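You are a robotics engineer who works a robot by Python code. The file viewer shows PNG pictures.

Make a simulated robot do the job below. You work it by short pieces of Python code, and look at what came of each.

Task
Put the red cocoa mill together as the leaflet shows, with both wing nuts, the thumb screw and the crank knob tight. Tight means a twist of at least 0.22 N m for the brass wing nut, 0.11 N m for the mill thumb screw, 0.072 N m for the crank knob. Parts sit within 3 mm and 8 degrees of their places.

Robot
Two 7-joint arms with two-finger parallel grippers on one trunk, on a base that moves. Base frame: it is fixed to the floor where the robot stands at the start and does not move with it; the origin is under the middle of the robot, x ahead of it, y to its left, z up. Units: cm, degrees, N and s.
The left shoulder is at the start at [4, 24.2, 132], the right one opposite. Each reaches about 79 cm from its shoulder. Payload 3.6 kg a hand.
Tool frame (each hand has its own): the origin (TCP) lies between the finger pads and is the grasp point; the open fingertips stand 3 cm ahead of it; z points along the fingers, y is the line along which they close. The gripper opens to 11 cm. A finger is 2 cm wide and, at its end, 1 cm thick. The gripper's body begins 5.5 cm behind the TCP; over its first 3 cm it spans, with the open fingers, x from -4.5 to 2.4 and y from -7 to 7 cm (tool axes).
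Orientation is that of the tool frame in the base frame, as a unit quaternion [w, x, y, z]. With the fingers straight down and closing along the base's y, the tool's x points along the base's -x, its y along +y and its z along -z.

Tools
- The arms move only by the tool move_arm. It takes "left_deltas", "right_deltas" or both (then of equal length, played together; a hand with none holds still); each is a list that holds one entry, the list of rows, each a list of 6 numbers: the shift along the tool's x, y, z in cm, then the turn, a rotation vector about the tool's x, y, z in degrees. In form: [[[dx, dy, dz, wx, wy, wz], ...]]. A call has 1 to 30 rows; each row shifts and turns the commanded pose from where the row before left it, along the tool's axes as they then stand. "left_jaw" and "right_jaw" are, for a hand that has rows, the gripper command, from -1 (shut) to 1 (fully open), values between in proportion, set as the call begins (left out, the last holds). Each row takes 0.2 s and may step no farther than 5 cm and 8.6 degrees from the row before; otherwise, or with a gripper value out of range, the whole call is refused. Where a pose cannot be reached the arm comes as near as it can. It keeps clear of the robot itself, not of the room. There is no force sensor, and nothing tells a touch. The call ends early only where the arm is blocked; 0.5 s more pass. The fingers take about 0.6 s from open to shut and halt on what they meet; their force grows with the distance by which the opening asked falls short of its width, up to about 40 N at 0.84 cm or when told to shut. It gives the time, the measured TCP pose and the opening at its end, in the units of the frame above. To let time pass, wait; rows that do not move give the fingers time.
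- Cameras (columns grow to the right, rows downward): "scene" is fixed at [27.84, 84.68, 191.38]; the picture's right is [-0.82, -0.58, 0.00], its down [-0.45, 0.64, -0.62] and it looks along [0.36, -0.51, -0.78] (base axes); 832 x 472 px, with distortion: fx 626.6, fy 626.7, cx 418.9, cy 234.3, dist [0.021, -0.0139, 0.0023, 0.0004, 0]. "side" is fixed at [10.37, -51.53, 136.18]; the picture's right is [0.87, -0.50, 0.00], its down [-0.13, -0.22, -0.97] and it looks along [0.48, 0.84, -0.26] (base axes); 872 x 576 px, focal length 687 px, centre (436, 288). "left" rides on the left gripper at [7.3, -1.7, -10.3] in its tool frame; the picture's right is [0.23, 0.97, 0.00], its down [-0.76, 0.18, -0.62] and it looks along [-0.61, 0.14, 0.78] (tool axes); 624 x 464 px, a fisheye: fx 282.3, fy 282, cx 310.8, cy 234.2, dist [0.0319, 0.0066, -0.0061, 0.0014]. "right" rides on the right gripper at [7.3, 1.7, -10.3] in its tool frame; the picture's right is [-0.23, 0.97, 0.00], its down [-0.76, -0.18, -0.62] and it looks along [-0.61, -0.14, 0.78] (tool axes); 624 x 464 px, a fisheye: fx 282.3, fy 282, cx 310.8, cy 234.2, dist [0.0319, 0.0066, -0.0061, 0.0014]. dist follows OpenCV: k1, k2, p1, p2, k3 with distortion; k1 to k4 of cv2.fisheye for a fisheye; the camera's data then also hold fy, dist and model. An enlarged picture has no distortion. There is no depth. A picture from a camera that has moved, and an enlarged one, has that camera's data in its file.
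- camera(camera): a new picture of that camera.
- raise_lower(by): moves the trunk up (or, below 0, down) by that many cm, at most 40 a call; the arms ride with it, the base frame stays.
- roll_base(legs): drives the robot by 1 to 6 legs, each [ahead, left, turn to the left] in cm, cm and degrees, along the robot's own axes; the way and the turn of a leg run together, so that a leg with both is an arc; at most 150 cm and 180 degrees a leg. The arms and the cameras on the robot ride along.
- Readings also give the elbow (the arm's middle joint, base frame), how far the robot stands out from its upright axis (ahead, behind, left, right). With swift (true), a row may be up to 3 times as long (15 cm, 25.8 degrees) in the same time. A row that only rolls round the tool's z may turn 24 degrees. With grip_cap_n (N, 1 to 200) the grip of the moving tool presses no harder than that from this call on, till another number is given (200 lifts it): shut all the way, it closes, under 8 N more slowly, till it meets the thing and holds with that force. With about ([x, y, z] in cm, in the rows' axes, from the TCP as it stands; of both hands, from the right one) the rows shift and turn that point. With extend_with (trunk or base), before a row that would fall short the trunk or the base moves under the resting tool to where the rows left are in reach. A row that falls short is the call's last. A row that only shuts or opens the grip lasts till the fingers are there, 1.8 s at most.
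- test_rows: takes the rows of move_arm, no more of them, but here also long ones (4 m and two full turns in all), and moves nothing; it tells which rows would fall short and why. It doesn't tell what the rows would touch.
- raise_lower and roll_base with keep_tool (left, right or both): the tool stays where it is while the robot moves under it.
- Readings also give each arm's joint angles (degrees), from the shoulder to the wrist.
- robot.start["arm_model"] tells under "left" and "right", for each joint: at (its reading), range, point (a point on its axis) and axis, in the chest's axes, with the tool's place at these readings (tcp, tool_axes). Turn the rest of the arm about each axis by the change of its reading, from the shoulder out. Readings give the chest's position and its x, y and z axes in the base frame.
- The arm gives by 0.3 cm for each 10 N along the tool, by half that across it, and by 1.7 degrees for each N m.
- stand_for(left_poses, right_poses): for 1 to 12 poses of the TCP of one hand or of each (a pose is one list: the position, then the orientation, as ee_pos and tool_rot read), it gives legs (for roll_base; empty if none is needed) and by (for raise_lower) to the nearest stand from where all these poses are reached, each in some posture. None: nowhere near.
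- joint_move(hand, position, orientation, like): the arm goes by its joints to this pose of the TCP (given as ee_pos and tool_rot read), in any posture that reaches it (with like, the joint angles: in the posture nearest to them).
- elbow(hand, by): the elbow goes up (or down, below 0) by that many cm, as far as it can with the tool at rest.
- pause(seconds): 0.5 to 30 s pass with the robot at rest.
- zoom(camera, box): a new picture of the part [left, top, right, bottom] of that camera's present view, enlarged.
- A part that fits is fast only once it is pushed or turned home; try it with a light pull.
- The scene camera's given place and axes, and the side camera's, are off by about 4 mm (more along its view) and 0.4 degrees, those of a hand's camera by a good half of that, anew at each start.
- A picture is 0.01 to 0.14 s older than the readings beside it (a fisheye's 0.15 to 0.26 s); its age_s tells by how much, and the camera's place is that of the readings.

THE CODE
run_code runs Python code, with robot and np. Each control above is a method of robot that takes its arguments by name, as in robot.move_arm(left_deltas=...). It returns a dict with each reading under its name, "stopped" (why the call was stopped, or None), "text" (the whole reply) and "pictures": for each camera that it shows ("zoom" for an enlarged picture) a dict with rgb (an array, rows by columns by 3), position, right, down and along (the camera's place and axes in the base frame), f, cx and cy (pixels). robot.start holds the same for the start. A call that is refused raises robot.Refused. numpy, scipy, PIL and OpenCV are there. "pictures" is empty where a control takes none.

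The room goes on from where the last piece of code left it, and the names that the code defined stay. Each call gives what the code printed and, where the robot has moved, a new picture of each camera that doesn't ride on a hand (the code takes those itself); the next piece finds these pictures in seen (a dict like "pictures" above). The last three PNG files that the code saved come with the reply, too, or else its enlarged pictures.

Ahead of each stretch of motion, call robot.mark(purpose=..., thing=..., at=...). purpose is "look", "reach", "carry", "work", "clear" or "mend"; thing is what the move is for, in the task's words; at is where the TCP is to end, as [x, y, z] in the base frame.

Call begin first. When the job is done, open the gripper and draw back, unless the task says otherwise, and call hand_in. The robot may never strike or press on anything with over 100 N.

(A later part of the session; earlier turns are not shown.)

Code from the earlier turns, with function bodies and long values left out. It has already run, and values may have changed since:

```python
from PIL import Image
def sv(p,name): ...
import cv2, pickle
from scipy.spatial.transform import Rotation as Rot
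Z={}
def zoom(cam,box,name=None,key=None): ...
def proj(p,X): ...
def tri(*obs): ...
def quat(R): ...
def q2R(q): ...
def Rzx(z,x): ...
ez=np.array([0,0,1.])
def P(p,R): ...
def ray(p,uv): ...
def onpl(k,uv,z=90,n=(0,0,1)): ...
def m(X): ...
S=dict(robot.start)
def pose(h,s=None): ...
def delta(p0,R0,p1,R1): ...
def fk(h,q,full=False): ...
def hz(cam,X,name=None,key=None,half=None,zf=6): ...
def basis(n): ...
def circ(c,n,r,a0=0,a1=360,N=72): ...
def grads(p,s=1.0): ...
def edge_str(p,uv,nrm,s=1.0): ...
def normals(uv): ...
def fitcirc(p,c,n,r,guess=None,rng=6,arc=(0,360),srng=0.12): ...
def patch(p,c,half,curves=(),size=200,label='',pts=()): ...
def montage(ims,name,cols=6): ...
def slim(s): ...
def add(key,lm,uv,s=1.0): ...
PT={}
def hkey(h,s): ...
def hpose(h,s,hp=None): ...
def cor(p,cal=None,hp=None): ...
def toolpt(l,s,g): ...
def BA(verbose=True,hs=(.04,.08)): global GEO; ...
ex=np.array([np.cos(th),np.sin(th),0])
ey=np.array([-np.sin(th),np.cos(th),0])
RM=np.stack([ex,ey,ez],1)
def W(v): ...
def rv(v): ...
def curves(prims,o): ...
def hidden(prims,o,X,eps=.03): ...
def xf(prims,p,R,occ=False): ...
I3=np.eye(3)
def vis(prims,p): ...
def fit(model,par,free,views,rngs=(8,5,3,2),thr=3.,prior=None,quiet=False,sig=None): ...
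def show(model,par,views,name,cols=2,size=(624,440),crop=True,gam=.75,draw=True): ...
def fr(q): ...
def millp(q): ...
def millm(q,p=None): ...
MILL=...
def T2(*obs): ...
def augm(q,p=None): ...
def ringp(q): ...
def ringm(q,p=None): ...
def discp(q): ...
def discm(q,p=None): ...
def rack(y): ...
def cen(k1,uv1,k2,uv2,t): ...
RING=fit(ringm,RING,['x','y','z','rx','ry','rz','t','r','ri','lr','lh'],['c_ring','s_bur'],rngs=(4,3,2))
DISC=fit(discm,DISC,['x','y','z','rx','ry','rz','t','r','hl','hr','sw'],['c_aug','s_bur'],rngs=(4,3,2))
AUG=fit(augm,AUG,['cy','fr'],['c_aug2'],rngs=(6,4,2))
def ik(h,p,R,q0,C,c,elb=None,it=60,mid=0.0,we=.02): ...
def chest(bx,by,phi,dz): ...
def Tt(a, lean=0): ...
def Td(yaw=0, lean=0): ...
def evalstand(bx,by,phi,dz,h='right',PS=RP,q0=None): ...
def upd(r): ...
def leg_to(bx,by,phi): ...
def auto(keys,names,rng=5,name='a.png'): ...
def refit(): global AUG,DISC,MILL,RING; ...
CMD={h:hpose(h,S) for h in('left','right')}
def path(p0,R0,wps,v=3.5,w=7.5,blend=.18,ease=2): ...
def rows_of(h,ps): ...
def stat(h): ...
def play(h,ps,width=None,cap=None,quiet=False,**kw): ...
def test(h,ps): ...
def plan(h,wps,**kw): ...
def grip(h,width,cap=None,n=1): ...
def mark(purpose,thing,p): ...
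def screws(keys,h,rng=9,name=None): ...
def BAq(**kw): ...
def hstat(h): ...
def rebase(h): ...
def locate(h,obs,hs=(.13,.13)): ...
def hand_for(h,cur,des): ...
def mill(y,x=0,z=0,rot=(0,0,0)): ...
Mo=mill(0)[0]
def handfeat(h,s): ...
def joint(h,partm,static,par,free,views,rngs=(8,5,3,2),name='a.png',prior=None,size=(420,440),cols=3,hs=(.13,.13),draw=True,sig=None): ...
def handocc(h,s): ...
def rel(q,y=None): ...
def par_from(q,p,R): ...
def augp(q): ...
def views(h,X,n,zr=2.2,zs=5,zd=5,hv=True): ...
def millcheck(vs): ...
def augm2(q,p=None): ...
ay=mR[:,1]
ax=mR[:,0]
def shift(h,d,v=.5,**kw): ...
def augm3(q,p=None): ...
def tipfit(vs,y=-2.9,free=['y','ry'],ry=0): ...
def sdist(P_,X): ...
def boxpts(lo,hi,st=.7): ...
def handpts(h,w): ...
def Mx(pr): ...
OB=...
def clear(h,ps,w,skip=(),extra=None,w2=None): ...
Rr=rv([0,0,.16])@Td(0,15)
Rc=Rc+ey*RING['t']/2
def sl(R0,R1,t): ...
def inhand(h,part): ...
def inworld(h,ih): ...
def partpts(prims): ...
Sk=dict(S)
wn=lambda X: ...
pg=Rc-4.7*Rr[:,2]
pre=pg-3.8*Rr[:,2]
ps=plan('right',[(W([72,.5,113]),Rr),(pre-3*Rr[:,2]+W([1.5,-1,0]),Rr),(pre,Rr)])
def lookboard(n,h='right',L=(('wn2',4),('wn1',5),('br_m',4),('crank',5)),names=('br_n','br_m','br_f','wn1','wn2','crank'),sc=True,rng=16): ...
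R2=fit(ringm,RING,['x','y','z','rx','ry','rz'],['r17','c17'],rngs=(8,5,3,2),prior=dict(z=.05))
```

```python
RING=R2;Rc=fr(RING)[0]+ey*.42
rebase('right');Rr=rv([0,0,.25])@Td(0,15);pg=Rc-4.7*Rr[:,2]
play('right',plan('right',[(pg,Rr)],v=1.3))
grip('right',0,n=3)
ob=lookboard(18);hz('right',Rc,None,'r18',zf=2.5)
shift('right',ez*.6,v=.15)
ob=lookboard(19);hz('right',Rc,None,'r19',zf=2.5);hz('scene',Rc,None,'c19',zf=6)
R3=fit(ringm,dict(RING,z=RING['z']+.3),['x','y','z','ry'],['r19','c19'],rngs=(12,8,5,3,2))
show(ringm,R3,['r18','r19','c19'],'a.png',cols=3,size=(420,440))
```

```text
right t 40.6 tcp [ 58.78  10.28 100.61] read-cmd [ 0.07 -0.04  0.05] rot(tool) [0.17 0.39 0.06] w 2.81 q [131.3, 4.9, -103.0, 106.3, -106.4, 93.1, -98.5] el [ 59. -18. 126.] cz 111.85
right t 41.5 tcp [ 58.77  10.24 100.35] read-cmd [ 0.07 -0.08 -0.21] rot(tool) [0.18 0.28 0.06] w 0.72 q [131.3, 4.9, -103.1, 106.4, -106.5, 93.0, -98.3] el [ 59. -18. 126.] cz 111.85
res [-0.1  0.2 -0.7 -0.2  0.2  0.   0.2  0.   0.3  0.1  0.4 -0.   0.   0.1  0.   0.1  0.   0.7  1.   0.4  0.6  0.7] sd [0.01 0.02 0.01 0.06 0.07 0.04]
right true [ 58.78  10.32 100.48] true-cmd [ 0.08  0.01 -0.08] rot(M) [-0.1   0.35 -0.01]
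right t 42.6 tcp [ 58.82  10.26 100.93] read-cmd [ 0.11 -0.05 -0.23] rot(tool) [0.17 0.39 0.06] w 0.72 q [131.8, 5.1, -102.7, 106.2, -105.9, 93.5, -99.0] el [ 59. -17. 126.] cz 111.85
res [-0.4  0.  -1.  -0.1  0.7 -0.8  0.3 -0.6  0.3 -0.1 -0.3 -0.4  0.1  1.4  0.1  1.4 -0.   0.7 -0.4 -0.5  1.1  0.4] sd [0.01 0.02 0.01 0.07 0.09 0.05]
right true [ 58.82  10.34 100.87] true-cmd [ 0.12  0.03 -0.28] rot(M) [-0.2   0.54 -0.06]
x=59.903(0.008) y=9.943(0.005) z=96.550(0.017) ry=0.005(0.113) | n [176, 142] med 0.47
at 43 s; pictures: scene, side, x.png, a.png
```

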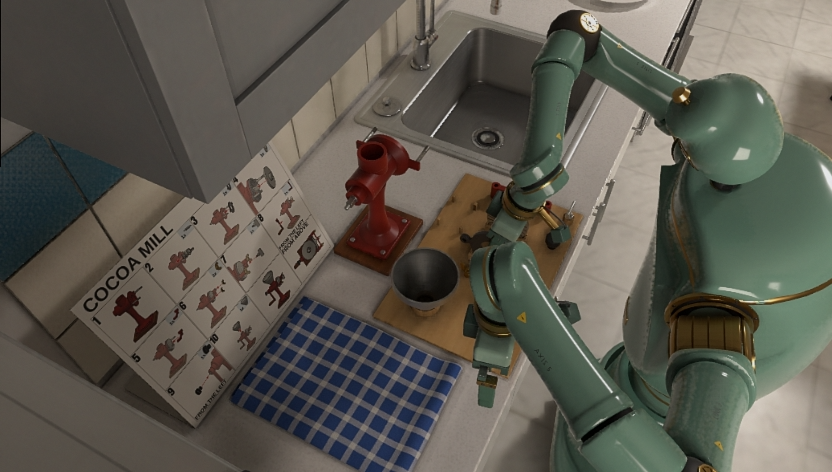

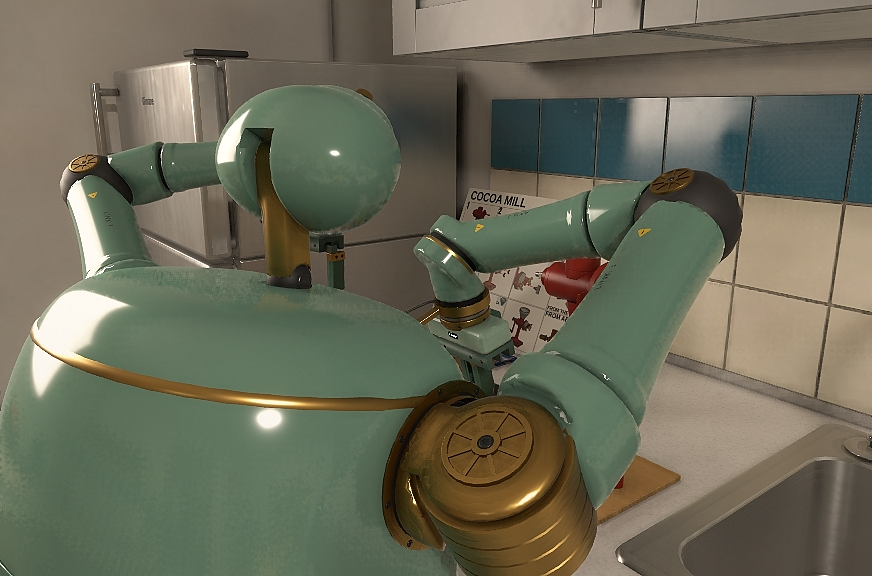

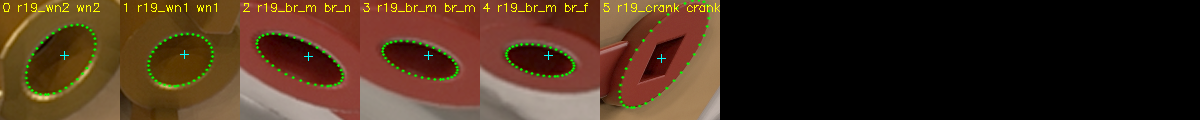

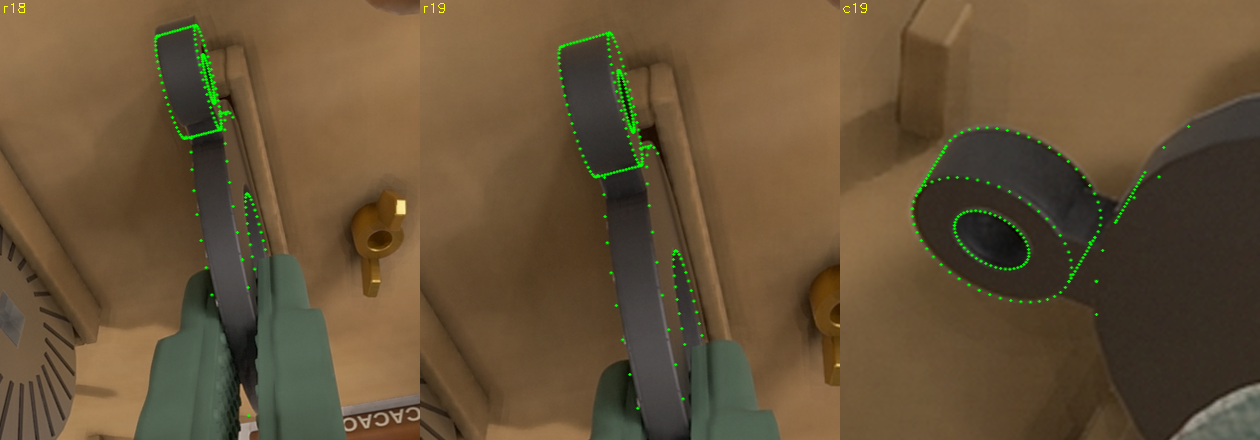

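```python
shift('right',ez*2.0,v=.3)
ob=lookboard(20);hz('right',Rc+2.5*ez,None,'r20',zf=2.5);hz('scene',Rc+2.5*ez,None,'c20',zf=6)
R3=fit(ringm,dict(R3,z=R3['z']+2,rack=0),['x','y','z','ry'],['r20','c20'],rngs=(12,8,5,3,2))
print(inhand('right',fr(R3)))
show(ringm,R3,['r20','c20'],'a.png',crop=False)
```

```text
right t 44.7 tcp [ 58.67  10.3  103.07] read-cmd [-0.03 -0.02 -0.09] rot(tool) [0.17 0.39 0.06] w 0.72 q [134.1, 5.4, -101.3, 104.9, -103.9, 95.3, -101.6] el [ 58. -18. 127.] cz 111.85
res [-0.1  0.1 -0.7 -0.1  0.2 -0.1  0.2 -0.   0.4 -0.   0.3 -0.   0.1  0.1 -0.   0.2  1.2  0.7  0.3  0.3  0.4  0.5] sd [0.01 0.02 0.02 0.06 0.07 0.04]
right true [ 58.84  10.37 103.11] true-cmd [ 0.13  0.06 -0.05] rot(M) [-0.11  0.44 -0.04]
x=59.951(0.007) y=9.967(0.004) z=98.699(0.015) ry=0.209(0.104) | n [189, 150] med 0.44
(array([ 0.031, -0.403,  4.553]), array([[-0.967,  0.001, -0.255],
       [ 0.001,  1.   ,  0.001],
       [ 0.255,  0.   , -0.967]]))
at 45 s; pictures: scene, side, x.png, a.png
```

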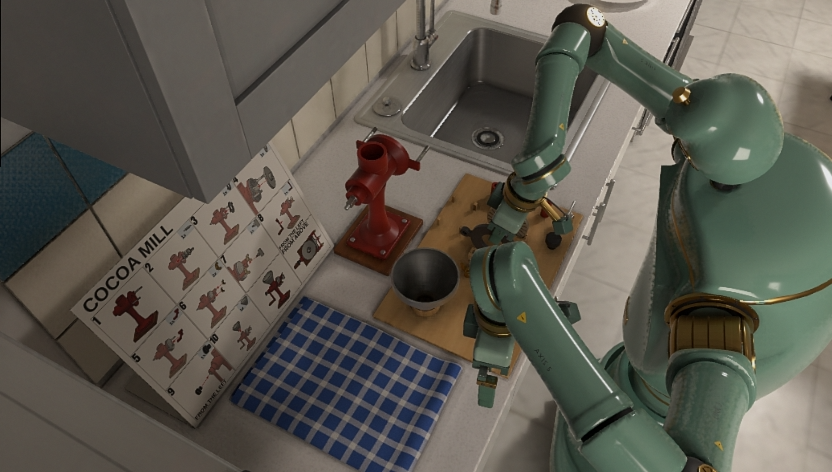

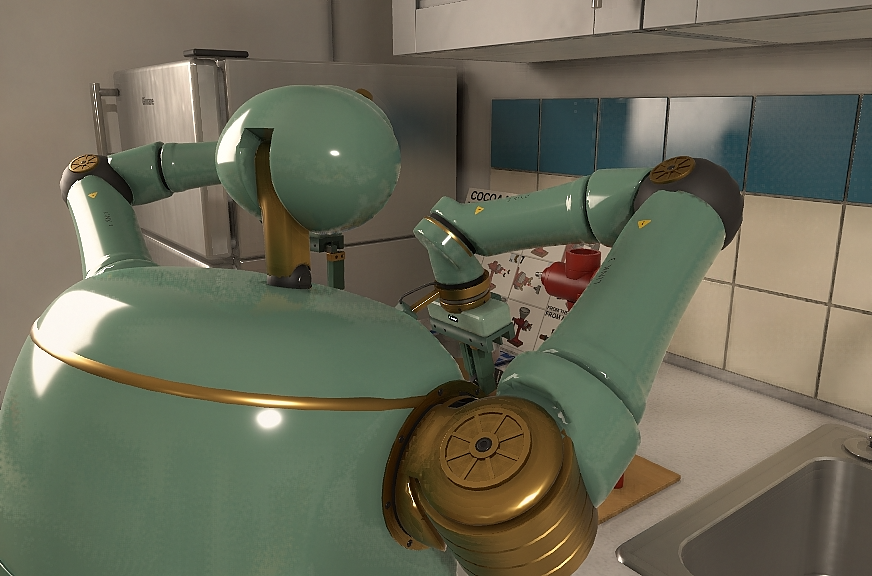

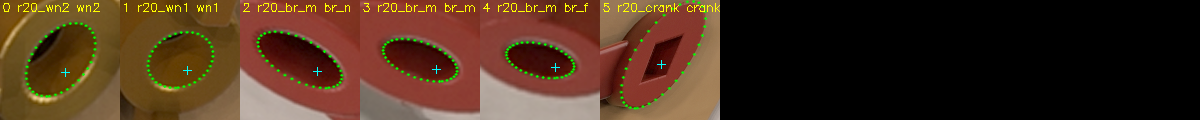

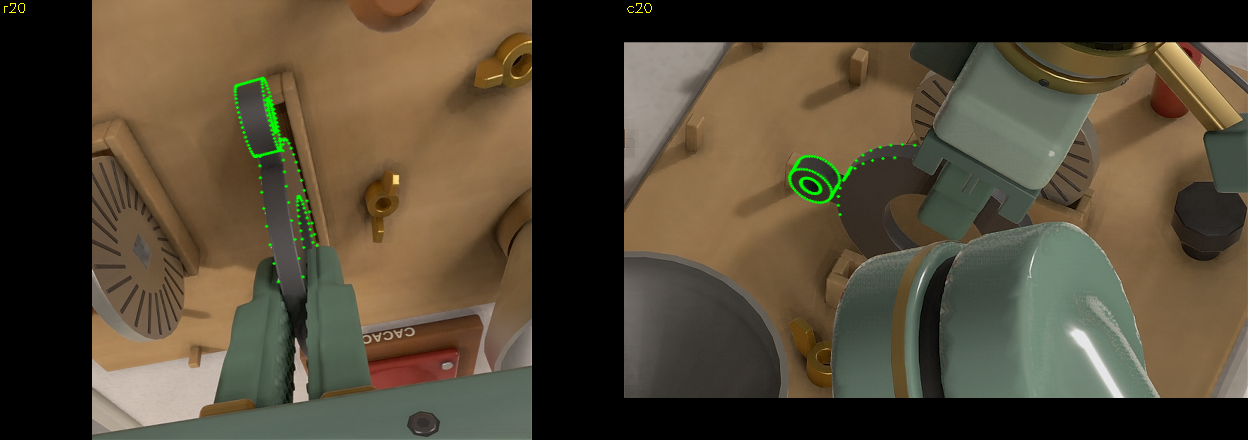

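```python
IH=inhand('right',fr(R3));RPTS=partpts(ringp(RING))@IH[1].T+IH[0]
tp,tR=hand_for('right',fr(R3),mill(-6.6));p0=CMD['right'][0]
ps=plan('right',[(p0+ez*5,Rr),(W([67,0,113]),tR),(tp-ay*1.5-ax*4,tR),(tp,tR)],v=2.5)
del OB['ring']
clear('right',ps,.8,extra=RPTS)
if test('right',ps+[(tp+ay*4.4,tR)]):
    mark('carry','ring burr',tp+ay*4.1)
    play('right',ps)
    vs=views('right',Mo-4*ey,21,zr=1.8,zs=6,hv=False)
    hz('right',Mo-5*ey-5.6*ex,None,'r21n',zf=4)
    R4=joint('right',ringm,millm(MILL),par_from(R3,*mill(-6.6)),['x','y','z','rx','ry','rz'],['r21','r21n','c21'],prior=dict(rx=.4,rz=.4));rel(R4);print(inhand('right',fr(R4)))
```

```text
clearance {'board': (3.08, 0), 'mill': (0.76, 15), 'auger': (1.9, 15), 'disc': (3.12, 5), 'racks': (1.48, 0), 'crank': (2.95, 0), 'n1': (2.12, 0)} of 16
17 rows: every row is in reach
right t 48.4 tcp [ 81.41   2.43 114.23] read-cmd [ 0.12 -0.09 -0.16] rot(tool) [-0.27  0.21 -0.04] w 0.72 q [136.4, 9.0, -111.9, 57.6, -99.1, 105.3, -158.1] el [ 58. -20. 128.] cz 111.85
x=82.621(0.005) y=2.204(0.007) z=109.737(0.010) rx=0.224(0.127) ry=-0.136(0.068) rz=0.279(0.062) hx=0.079(0.008) hy=0.175(0.006) hz=-0.127(0.014) hrx=-0.201(0.081) hry=0.225(0.090) hrz=0.244(0.044) | n [487, 222, 578] med 0.44
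right true [ 81.51   2.59 114.1 ] true-cmd [ 0.22  0.07 -0.28] rot(M) [0.08 0.46 0.35]
in mill frame [ 0.065 -6.571 -0.194] rot [ 0.22 -0.14  0.12] 
(array([ 0.04 , -0.41 ,  4.502]), array([[-0.968, -0.003, -0.252],
       [-0.003,  1.   , -0.   ],
       [ 0.252,  0.001, -0.968]]))
at 48 s; pictures: scene, side, a.png
```

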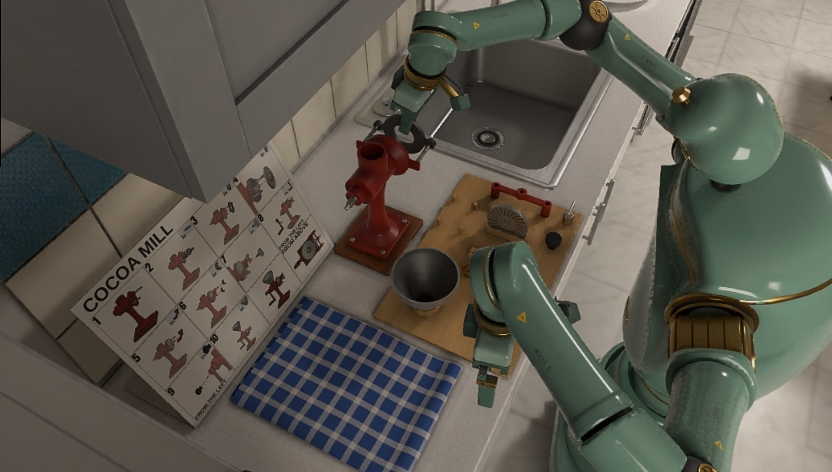

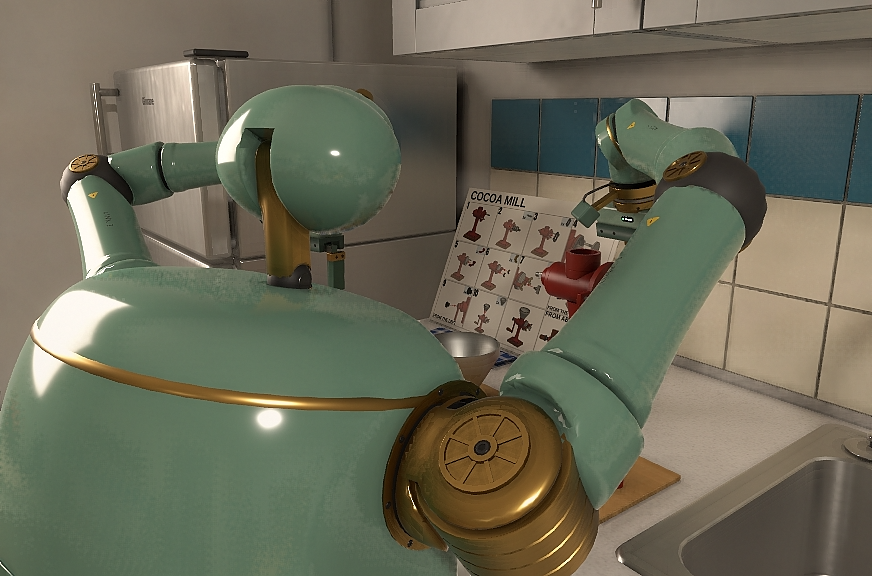

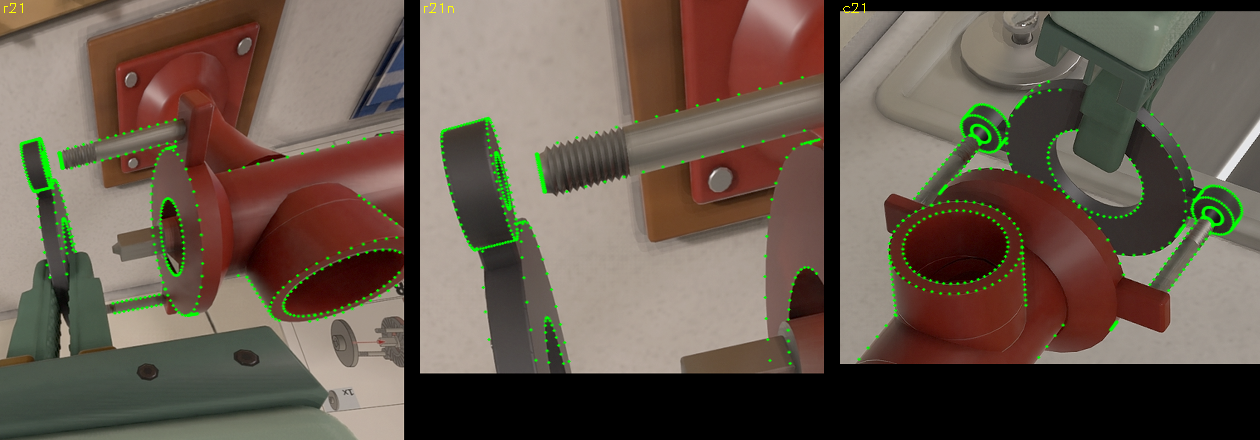

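```python
def mill(y,x=0,z=0,rot=(0,0,0)):
    p,R=fr(dict(MILL,rx=0));return p+R@np.array([x,y,z]),R@rv(rot)
tp,tR=hand_for('right',fr(dict(R4,rx=0.1)),mill(-6.1))
play('right',plan('right',[(tp,tR)],v=.3,ease=1))
def ringlook(n,y,name='a.png'):
    global R4
    vs=views('right',Mo-4*ey,n,zr=1.8,zs=6,hv=False);hz('right',Mo+(y+1)*ey-5.6*ex,None,f'r{n}n',zf=4)
    R4=joint('right',ringm,millm(MILL),par_from(R3,*mill(y)),['x','y','z','rx','ry','rz'],[f'r{n}',f'r{n}n',f'c{n}'],prior=dict(rx=.4,rz=.4),name=name);rel(R4);print(inhand('right',fr(R4))[0])
ringlook(22,-6.1,None)
```

```text
right t 49.2 tcp [ 81.3    2.89 114.31] read-cmd [ 0.05 -0.1  -0.28] rot(tool) [-0.4  -0.05 -0.13] w 0.72 q [136.4, 8.0, -111.9, 56.4, -99.0, 105.7, -158.4] el [ 58. -19. 128.] cz 111.85
x=82.530(0.006) y=2.650(0.008) z=109.873(0.011) rx=-0.133(0.150) ry=-0.221(0.069) rz=0.143(0.069) hx=0.103(0.007) hy=0.108(0.005) hz=-0.070(0.012) hrx=0.026(0.067) hry=-0.002(0.080) hrz=0.179(0.043) | n [462, 189, 550] med 0.46
right true [ 81.41   2.99 114.24] true-cmd [ 0.17 -0.01 -0.35] rot(M) [ 0.38 -0.05  0.4 ]
in mill frame [-0.024 -6.126 -0.058] rot [-0.13 -0.34 -0.02] 
[ 0.054 -0.377  4.504]
at 49 s; pictures: scene, side, 481_zoom.png, 483_zoom.png, 485_zoom.png
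```

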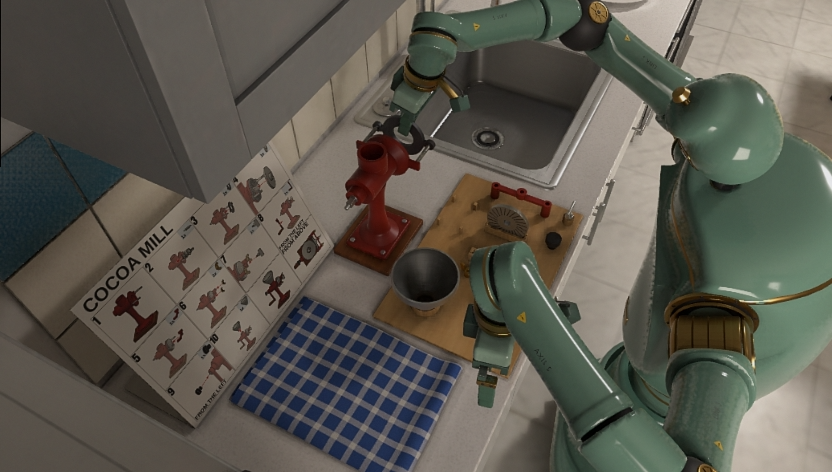

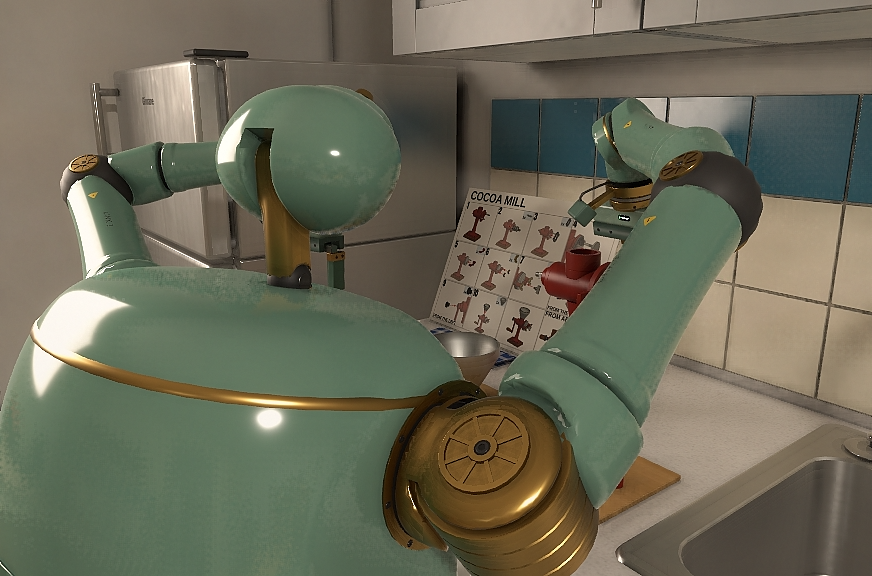

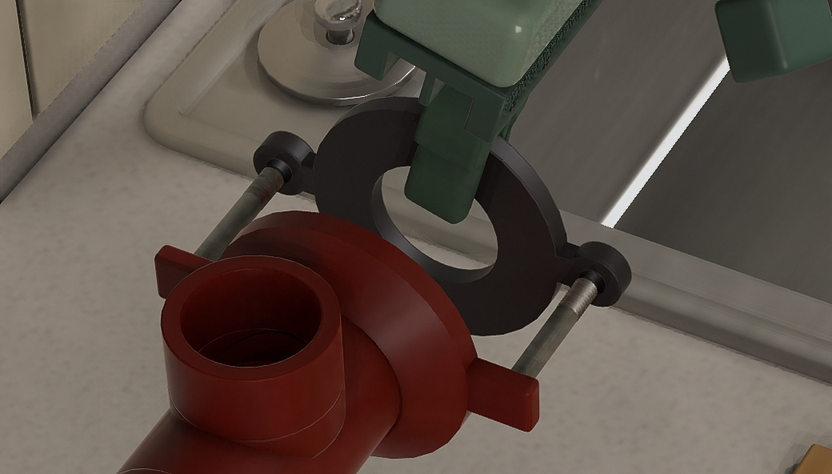

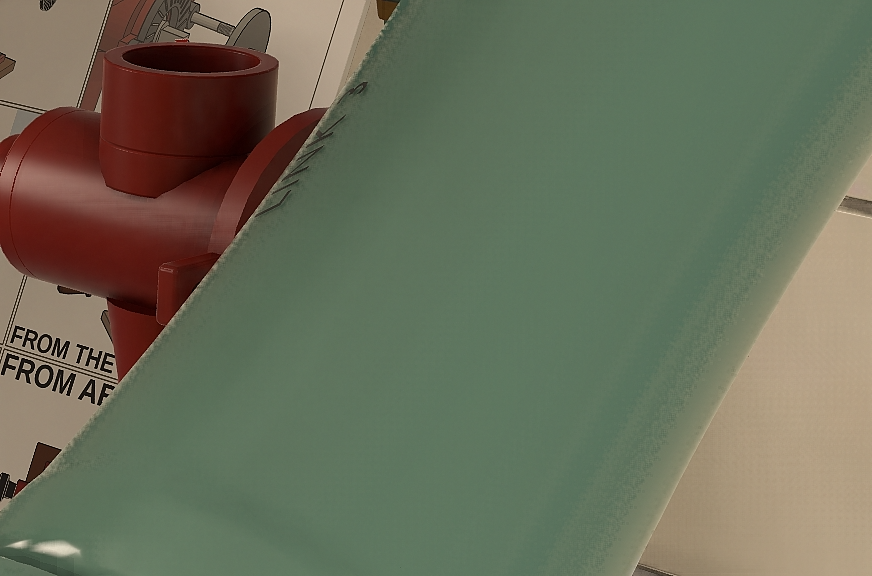

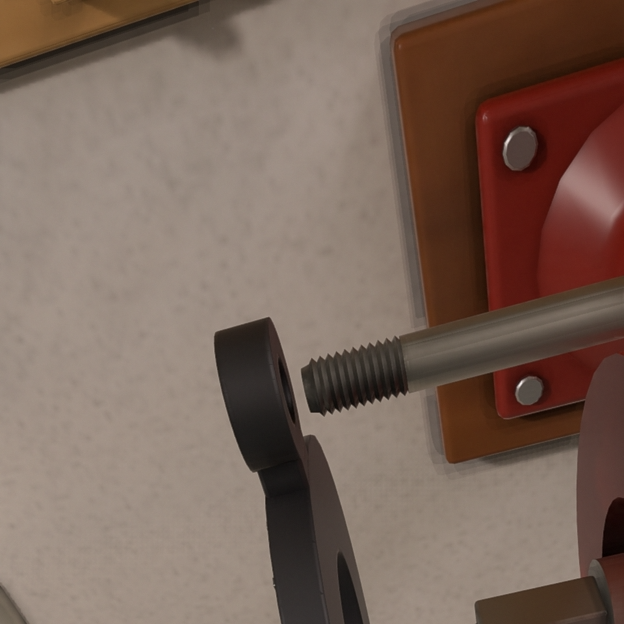

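```python
mark('work','ring burr',tp+ay*3.5)
tp,tR=hand_for('right',fr(dict(R4,rx=0,rz=MILL['rz'])),mill(-6.1))
tp2=tp+ay*.7
play('right',[(tp,tR)]+[(tp+ay*a,tR) for a in(.17,.35,.52,.7)])
ringlook(23,-5.4)
```

```text
right t 50.7 tcp [ 81.41   3.81 114.49] read-cmd [ 0.11  0.08 -0.16] rot(tool) [-0.09  0.22 -0.16] w 0.72 q [135.9, 5.7, -112.3, 52.7, -98.6, 107.0, -160.4] el [ 58. -18. 128.] cz 111.85
x=82.560(0.006) y=3.420(0.008) z=109.935(0.011) rx=0.088(0.118) ry=0.227(0.068) rz=0.362(0.062) hx=0.050(0.008) hy=0.013(0.007) hz=-0.128(0.012) hrx=0.042(0.062) hry=-0.050(0.098) hrz=0.183(0.057) | n [399, 223, 495] med 0.43
right true [ 81.46   3.81 114.36] true-cmd [ 0.16  0.09 -0.29] rot(M) [0.08 0.16 0.36]
in mill frame [ 0.007 -5.355  0.005] rot [0.09 0.11 0.2 ] 
[ 0.039 -0.41   4.56 ]
at 51 s; pictures: scene, side, a.png
```

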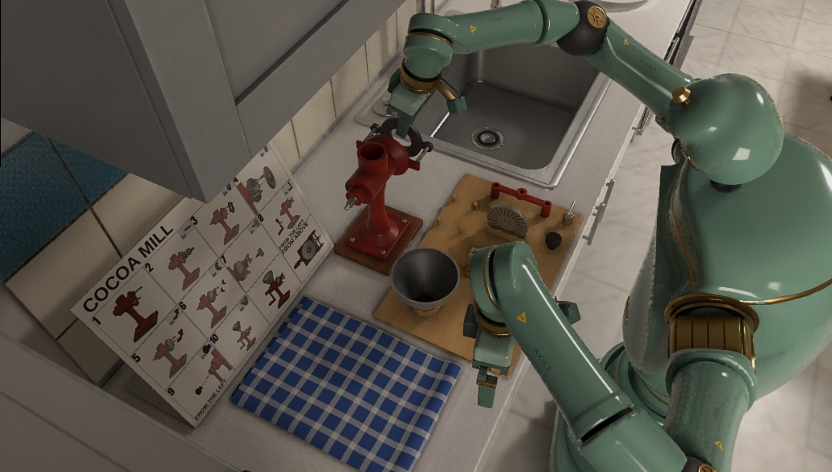

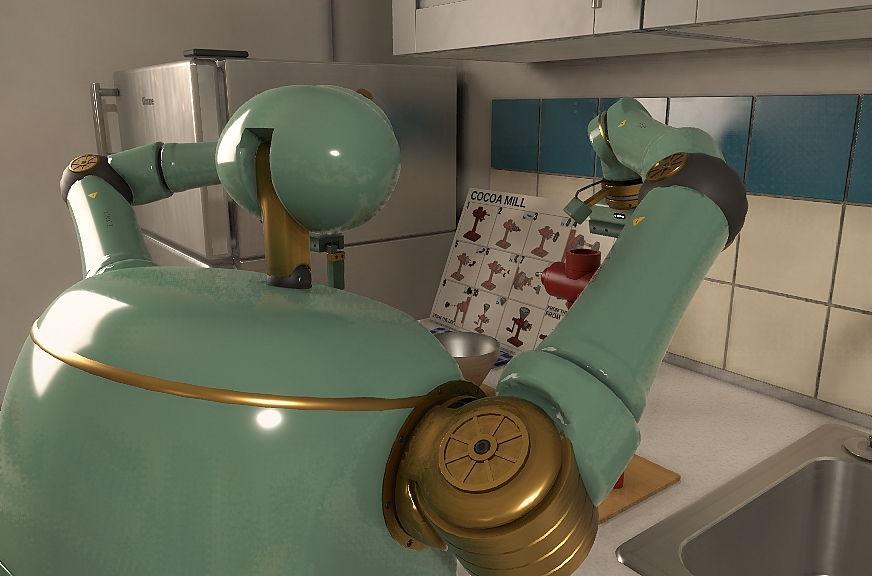

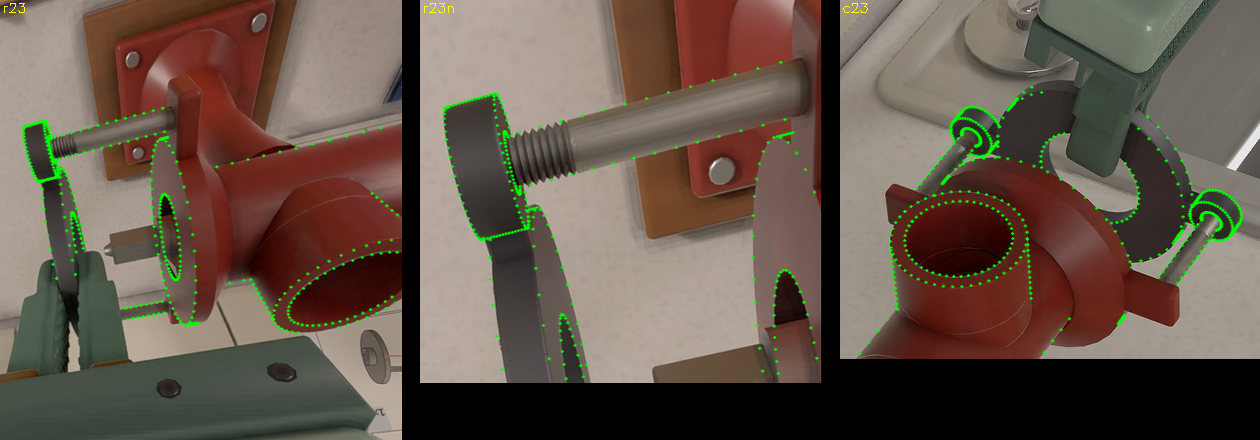

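```python
shift('right',ay*2.66,v=.35)
ringlook(24,-2.7)
```

```text
right t 52.6 tcp [ 81.37   6.3  114.64] read-cmd [ 0.08 -0.08 -0.01] rot(tool) [-0.1   0.33 -0.16] w 0.72 q [134.6, 0.0, -112.7, 45.3, -98.3, 108.5, -162.5] el [ 58. -15. 127.] cz 111.85
x=82.572(0.007) y=5.968(0.009) z=109.981(0.014) rx=0.432(0.268) ry=0.178(0.073) rz=0.491(0.071) hx=0.103(0.011) hy=-0.039(0.005) hz=-0.260(0.010) hrx=0.004(0.058) hry=-0.226(0.146) hrz=0.208(0.056) | n [326, 163, 477] med 0.49
right true [ 81.47   6.25 114.38] true-cmd [ 0.18 -0.13 -0.27] rot(M) [0.03 0.11 0.39]
in mill frame [ 0.026 -2.807  0.051] rot [0.43 0.06 0.33] 
[ 0.04  -0.295  4.533]
at 53 s; pictures: scene, side, a.png
```

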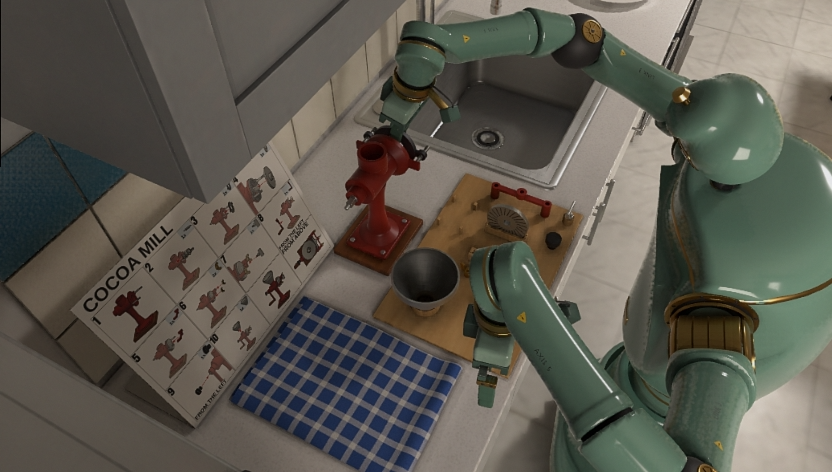

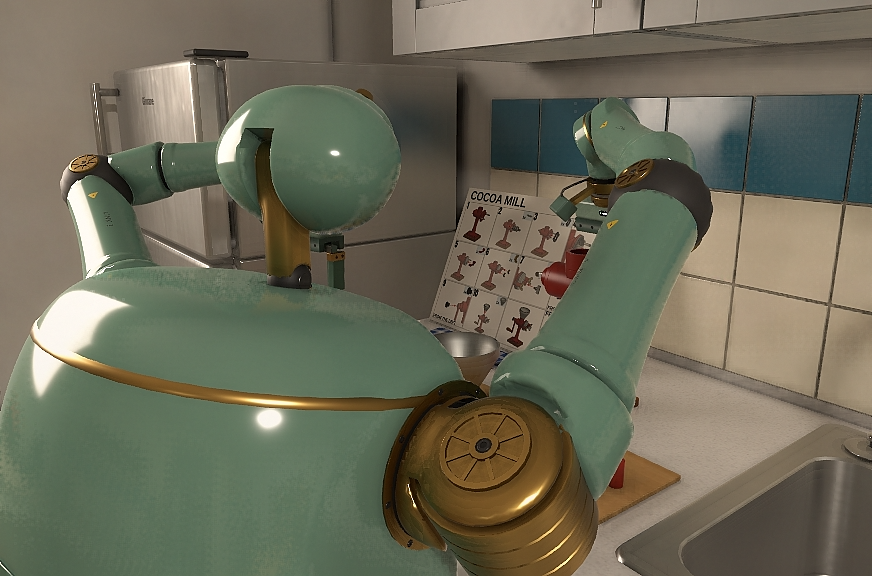

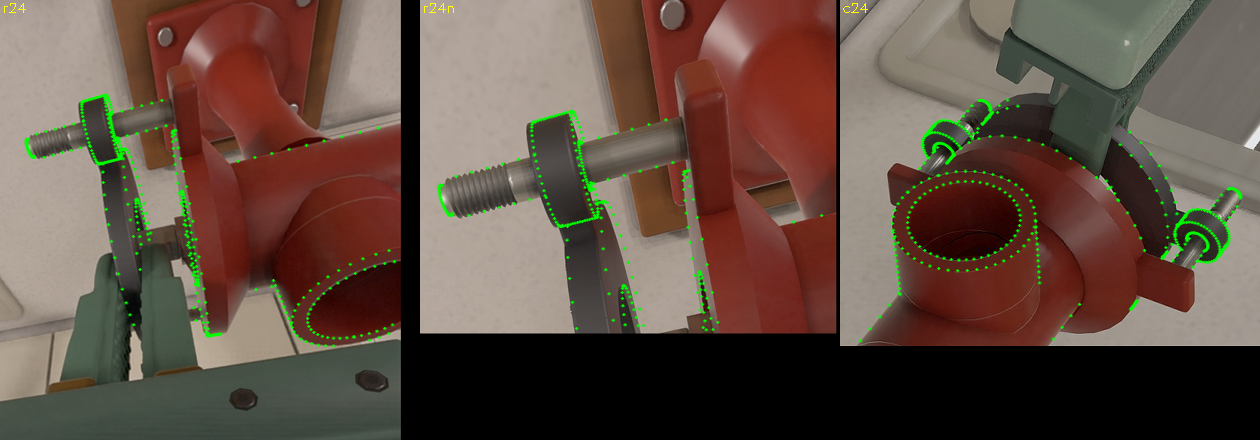

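```python
OB['ring']=xf(ringp(RING),*mill(-2.8))
def tilt(a,roll=0): return rv([0,0,MILL['rz']])@RM@rv([0,roll,0])@RM.T@Tt(a)
Rp=tilt(40)
def corner(R,X): return X-3*R[:,2]-R[:,0]
tp,tR=CMD['right'];off=hpose('right',S)[0]-tp
A=tp-3.3*tR[:,2]
ps1=plan('right',[(A,tR)],v=1.0,ease=1)
sv_=CMD['right'];CMD['right']=ps1[-1]
ps2=plan('right',[(A-ay*4+W([.3,0,-.3]),sl(tR,Rp,.2)),(corner(Rp,mill(-7,z=2.5)[0]),sl(tR,Rp,.8)),(corner(Rp,mill(-3.6)[0]),Rp)])
clear('right',ps2,5.2,w2=1.5);CMD['right']=sv_
clear('right',ps1,1.45);test('right',ps1+ps2)
```

```text
clearance {'cab': (1.72, 0), 'mill': (0.65, 1), 'auger': (0.49, 15), 'ring': (0.32, 5)} of 16
clearance {'cab': (1.72, 4), 'mill': (0.56, 2), 'auger': (1.0, 0), 'ring': (0.31, 0)} of 5
21 rows: every row is in reach
at 53 s; pictures: scene, side
```

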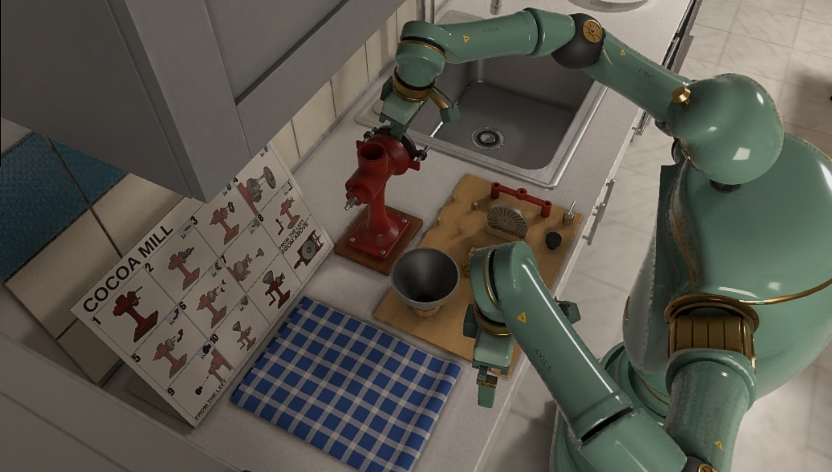

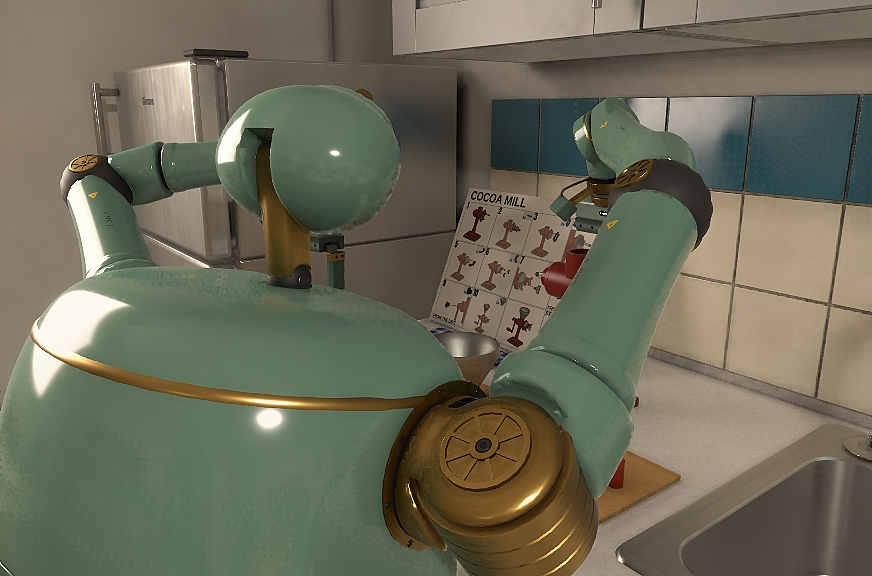

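```python
rebase('right');tp,tR=CMD['right'];A=tp-3.4*tR[:,2]
ps1=plan('right',[(A,tR)],v=1.0,ease=1);CMD['right']=ps1[-1]
ps1+=plan('right',[(A-ay*4.5+W([.4,0,0]),sl(tR,Rp,.15))],v=2.5,ease=1);CMD['right']=ps1[-1]
ps2=plan('right',[(corner(Rp,mill(-7.5,z=2.5)[0]),sl(tR,Rp,.8)),(corner(Rp,mill(-3.6)[0]),Rp)])
clear('right',ps2,5.2,w2=1.5);CMD['right']=(tp,tR);clear('right',ps1,1.45)
mark('clear','ring burr',A);grip('right',1.45)
play('right',ps1)
mark('reach','ring burr',ps2[-1][0]);play('right',ps2,width=5.2)
vs=views('right',Mo-3*ey,25,zr=2.2,zs=6,zd=6)
R4=joint('right',ringm,millm(MILL),par_from(R3,*mill(-2.8,z=-.05)),['x','y','z','rx','ry','rz'],vs,cols=4,size=(320,340));rel(R4)
```

```text
clearance {'cab': (1.92, 0), 'mill': (1.42, 12), 'auger': (0.49, 13), 'ring': (0.72, 1)} of 14
clearance {'cab': (1.84, 6), 'mill': (0.34, 0), 'auger': (0.71, 0), 'ring': (0.21, 0)} of 9
right t 53.4 tcp [ 81.37   6.3  114.59] read-cmd [-0.1   0.05  0.21] rot(tool) [0.03 0.11 0.21] w 1.41 q [134.7, -0.1, -112.7, 45.2, -98.3, 108.6, -162.6] el [ 58. -15. 127.] cz 111.86
right t 55.6 tcp [ 80.93   1.9  117.75] read-cmd [-0.1   0.16  0.08] rot(tool) [-0.27 -0.2  -0.01] w 1.45 q [137.6, 6.6, -112.1, 46.0, -95.2, 115.0, -157.4] el [ 58. -19. 129.] cz 111.85
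right t 58.8 tcp [ 82.52   2.48 111.77] read-cmd [-0.04  0.    0.18] rot(tool) [-0.17  0.    0.29] w 5.22 q [119.1, 27.1, -91.3, 63.0, -77.8, 85.5, -67.4] el [ 62. -29. 120.] cz 111.85
x=82.533(0.003) y=6.033(0.003) z=109.864(0.004) rx=0.006(0.115) ry=0.089(0.039) rz=0.308(0.038) hx=-0.048(0.005) hy=0.061(0.004) hz=-0.085(0.009) hrx=-0.038(0.102) hry=-0.049(0.058) hrz=0.527(0.036) | n [531, 506, 403, 283] med 0.49
right true [ 82.48   2.55 111.68] true-cmd [-0.08  0.07  0.1 ] rot(M) [-0.04  0.02  0.2 ]
in mill frame [-0.013 -2.742 -0.067] rot [ 0.01 -0.03  0.15]
at 59 s; pictures: scene, side, a.png
```

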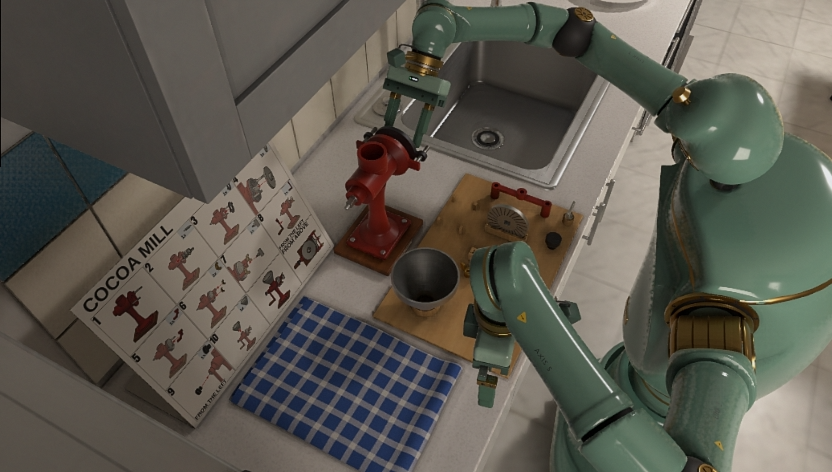

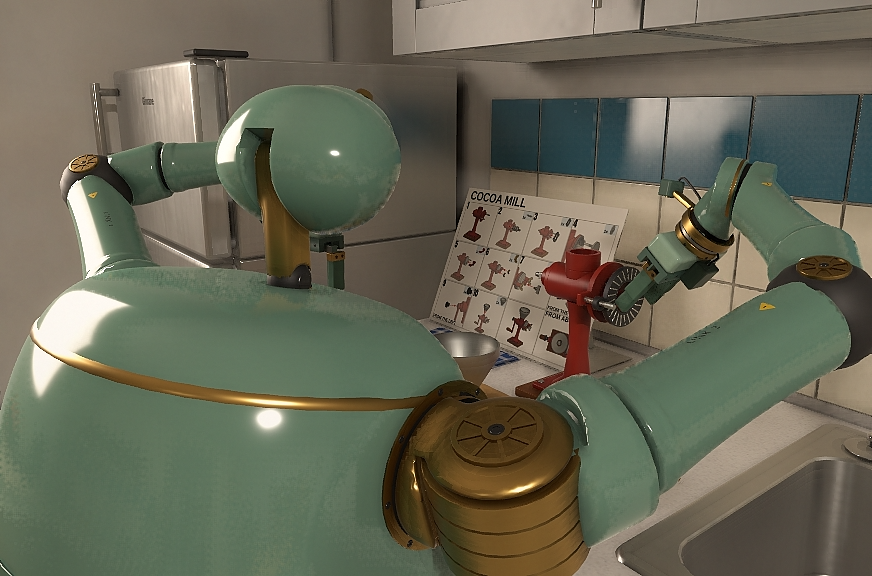

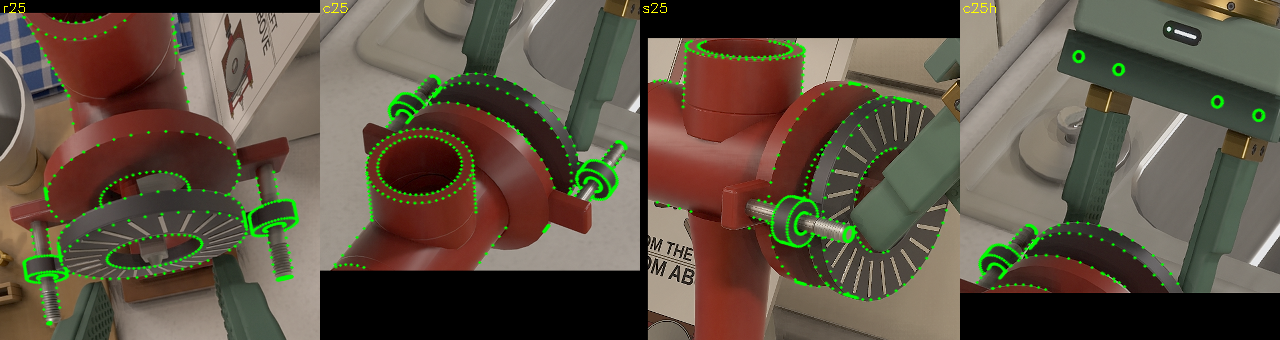

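```python
mark('work','ring burr',CMD['right'][0]+ay*3)
shift('right',ay*2.95-ez*.12+ax*.06,v=.4)
vs=views('right',Mo-1*ey,26,zr=2.2,zs=6,zd=6)
R4=joint('right',ringm,millm(MILL),par_from(R3,*mill(-.85,z=-.05)),['x','y','z','rx','ry','rz'],vs,cols=4,size=(320,340));rel(R4)
p,R=hpose('right',S);print('corner y',(p+3*R[:,2]+R[:,0]-Mo)@ay)
sv(Z['s26'],'b.png')
```

```text
right t 60.9 tcp [ 82.41   5.25 111.54] read-cmd [-0.2  -0.18  0.07] rot(tool) [ 0.03 -0.07  0.02] w 5.22 q [118.7, 22.4, -91.1, 59.0, -78.0, 84.9, -66.8] el [ 62. -26. 120.] cz 111.83
x=82.547(0.004) y=7.987(0.004) z=109.875(0.004) rx=-0.464(0.125) ry=-0.001(0.046) rz=0.222(0.040) hx=0.122(0.004) hy=0.073(0.003) hz=0.014(0.007) hrx=-0.135(0.096) hry=0.098(0.054) hrz=-0.041(0.031) | n [463, 370, 505, 271] med 0.46
right true [ 82.54   5.31 111.55] true-cmd [-0.07 -0.12  0.09] rot(M) [-0.2   0.14 -0.04]
in mill frame [ 0.007 -0.788 -0.056] rot [-0.46 -0.12  0.06] 
corner y -0.779183686098561
at 61 s; pictures: scene, side, a.png, b.png
```

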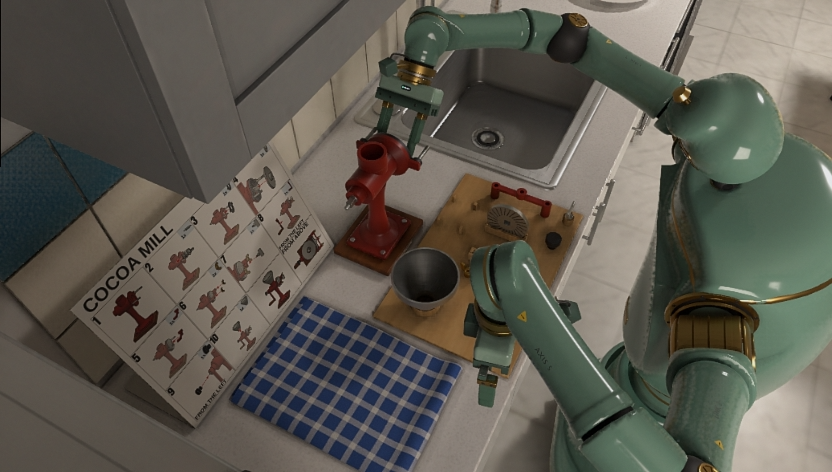

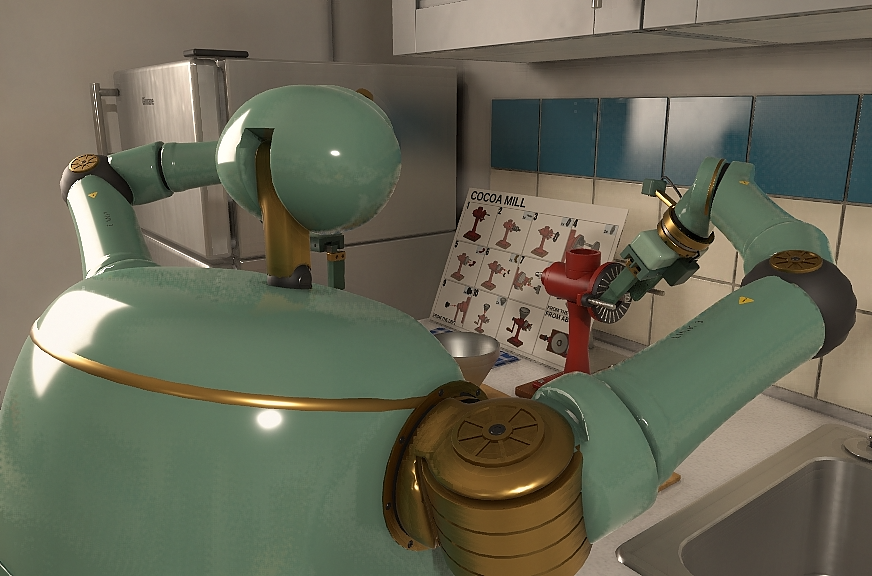

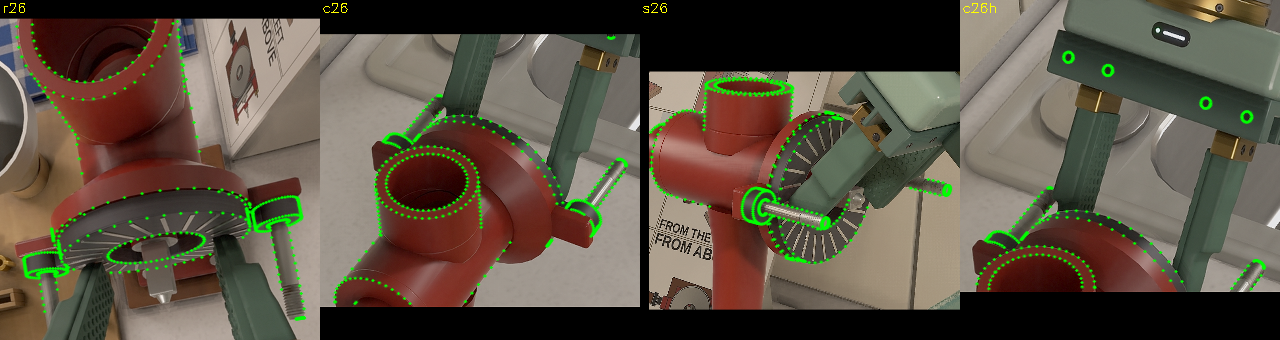

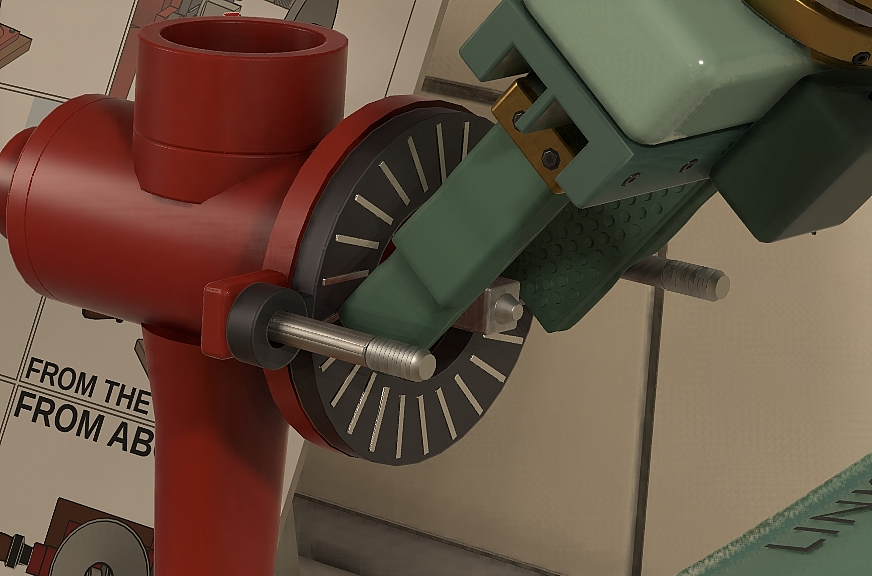

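```python
OB['ring']=xf(ringp(RING),*mill(-.8))
hz('right',Mo-2*ey,None,'r26q',zf=6);hz('scene',Mo+12*ey,None,'c26t',zf=6)
def sqm(q,p=None):
    h=q['sw']/2
    return xf([('box',(0,q['sl']/2,0),(h,q['sl']/2,h),I3),('circ',(0,-q['pl'],0),(0,1,0),.2)],*fr(q))+xf(ringp(RING)[:1],*mill(-.8),True)
SQ=fit(sqm,par_from(AUG,*mill(-2.92,z=-.05,rot=(0,2,0))),['x','y','z','ry','sw'],['r26q','s26'],rngs=(8,5,3,2));rel(SQ)
show(sqm,SQ,['r26q','s26'],'a.png',size=(500,440))
q=tipfit(['c26t'],y=-3.0,free=['y','z','ry'])
```

```text
x=82.538(0.002) y=5.874(0.002) z=109.882(0.006) ry=1.818(0.382) sw=1.197(0.006) | n [82, 80] med 0.34
in mill frame [-0.008 -2.902 -0.049] rot [-0.   1.7 -0. ] 
y=5.671(0.011) z=109.885(0.010) ry=5.504(0.951) | n [146] med 0.47
in mill frame [-0.    -3.104 -0.046] rot [0.01 5.39 0.  ]
at 61 s; pictures: a.png
```

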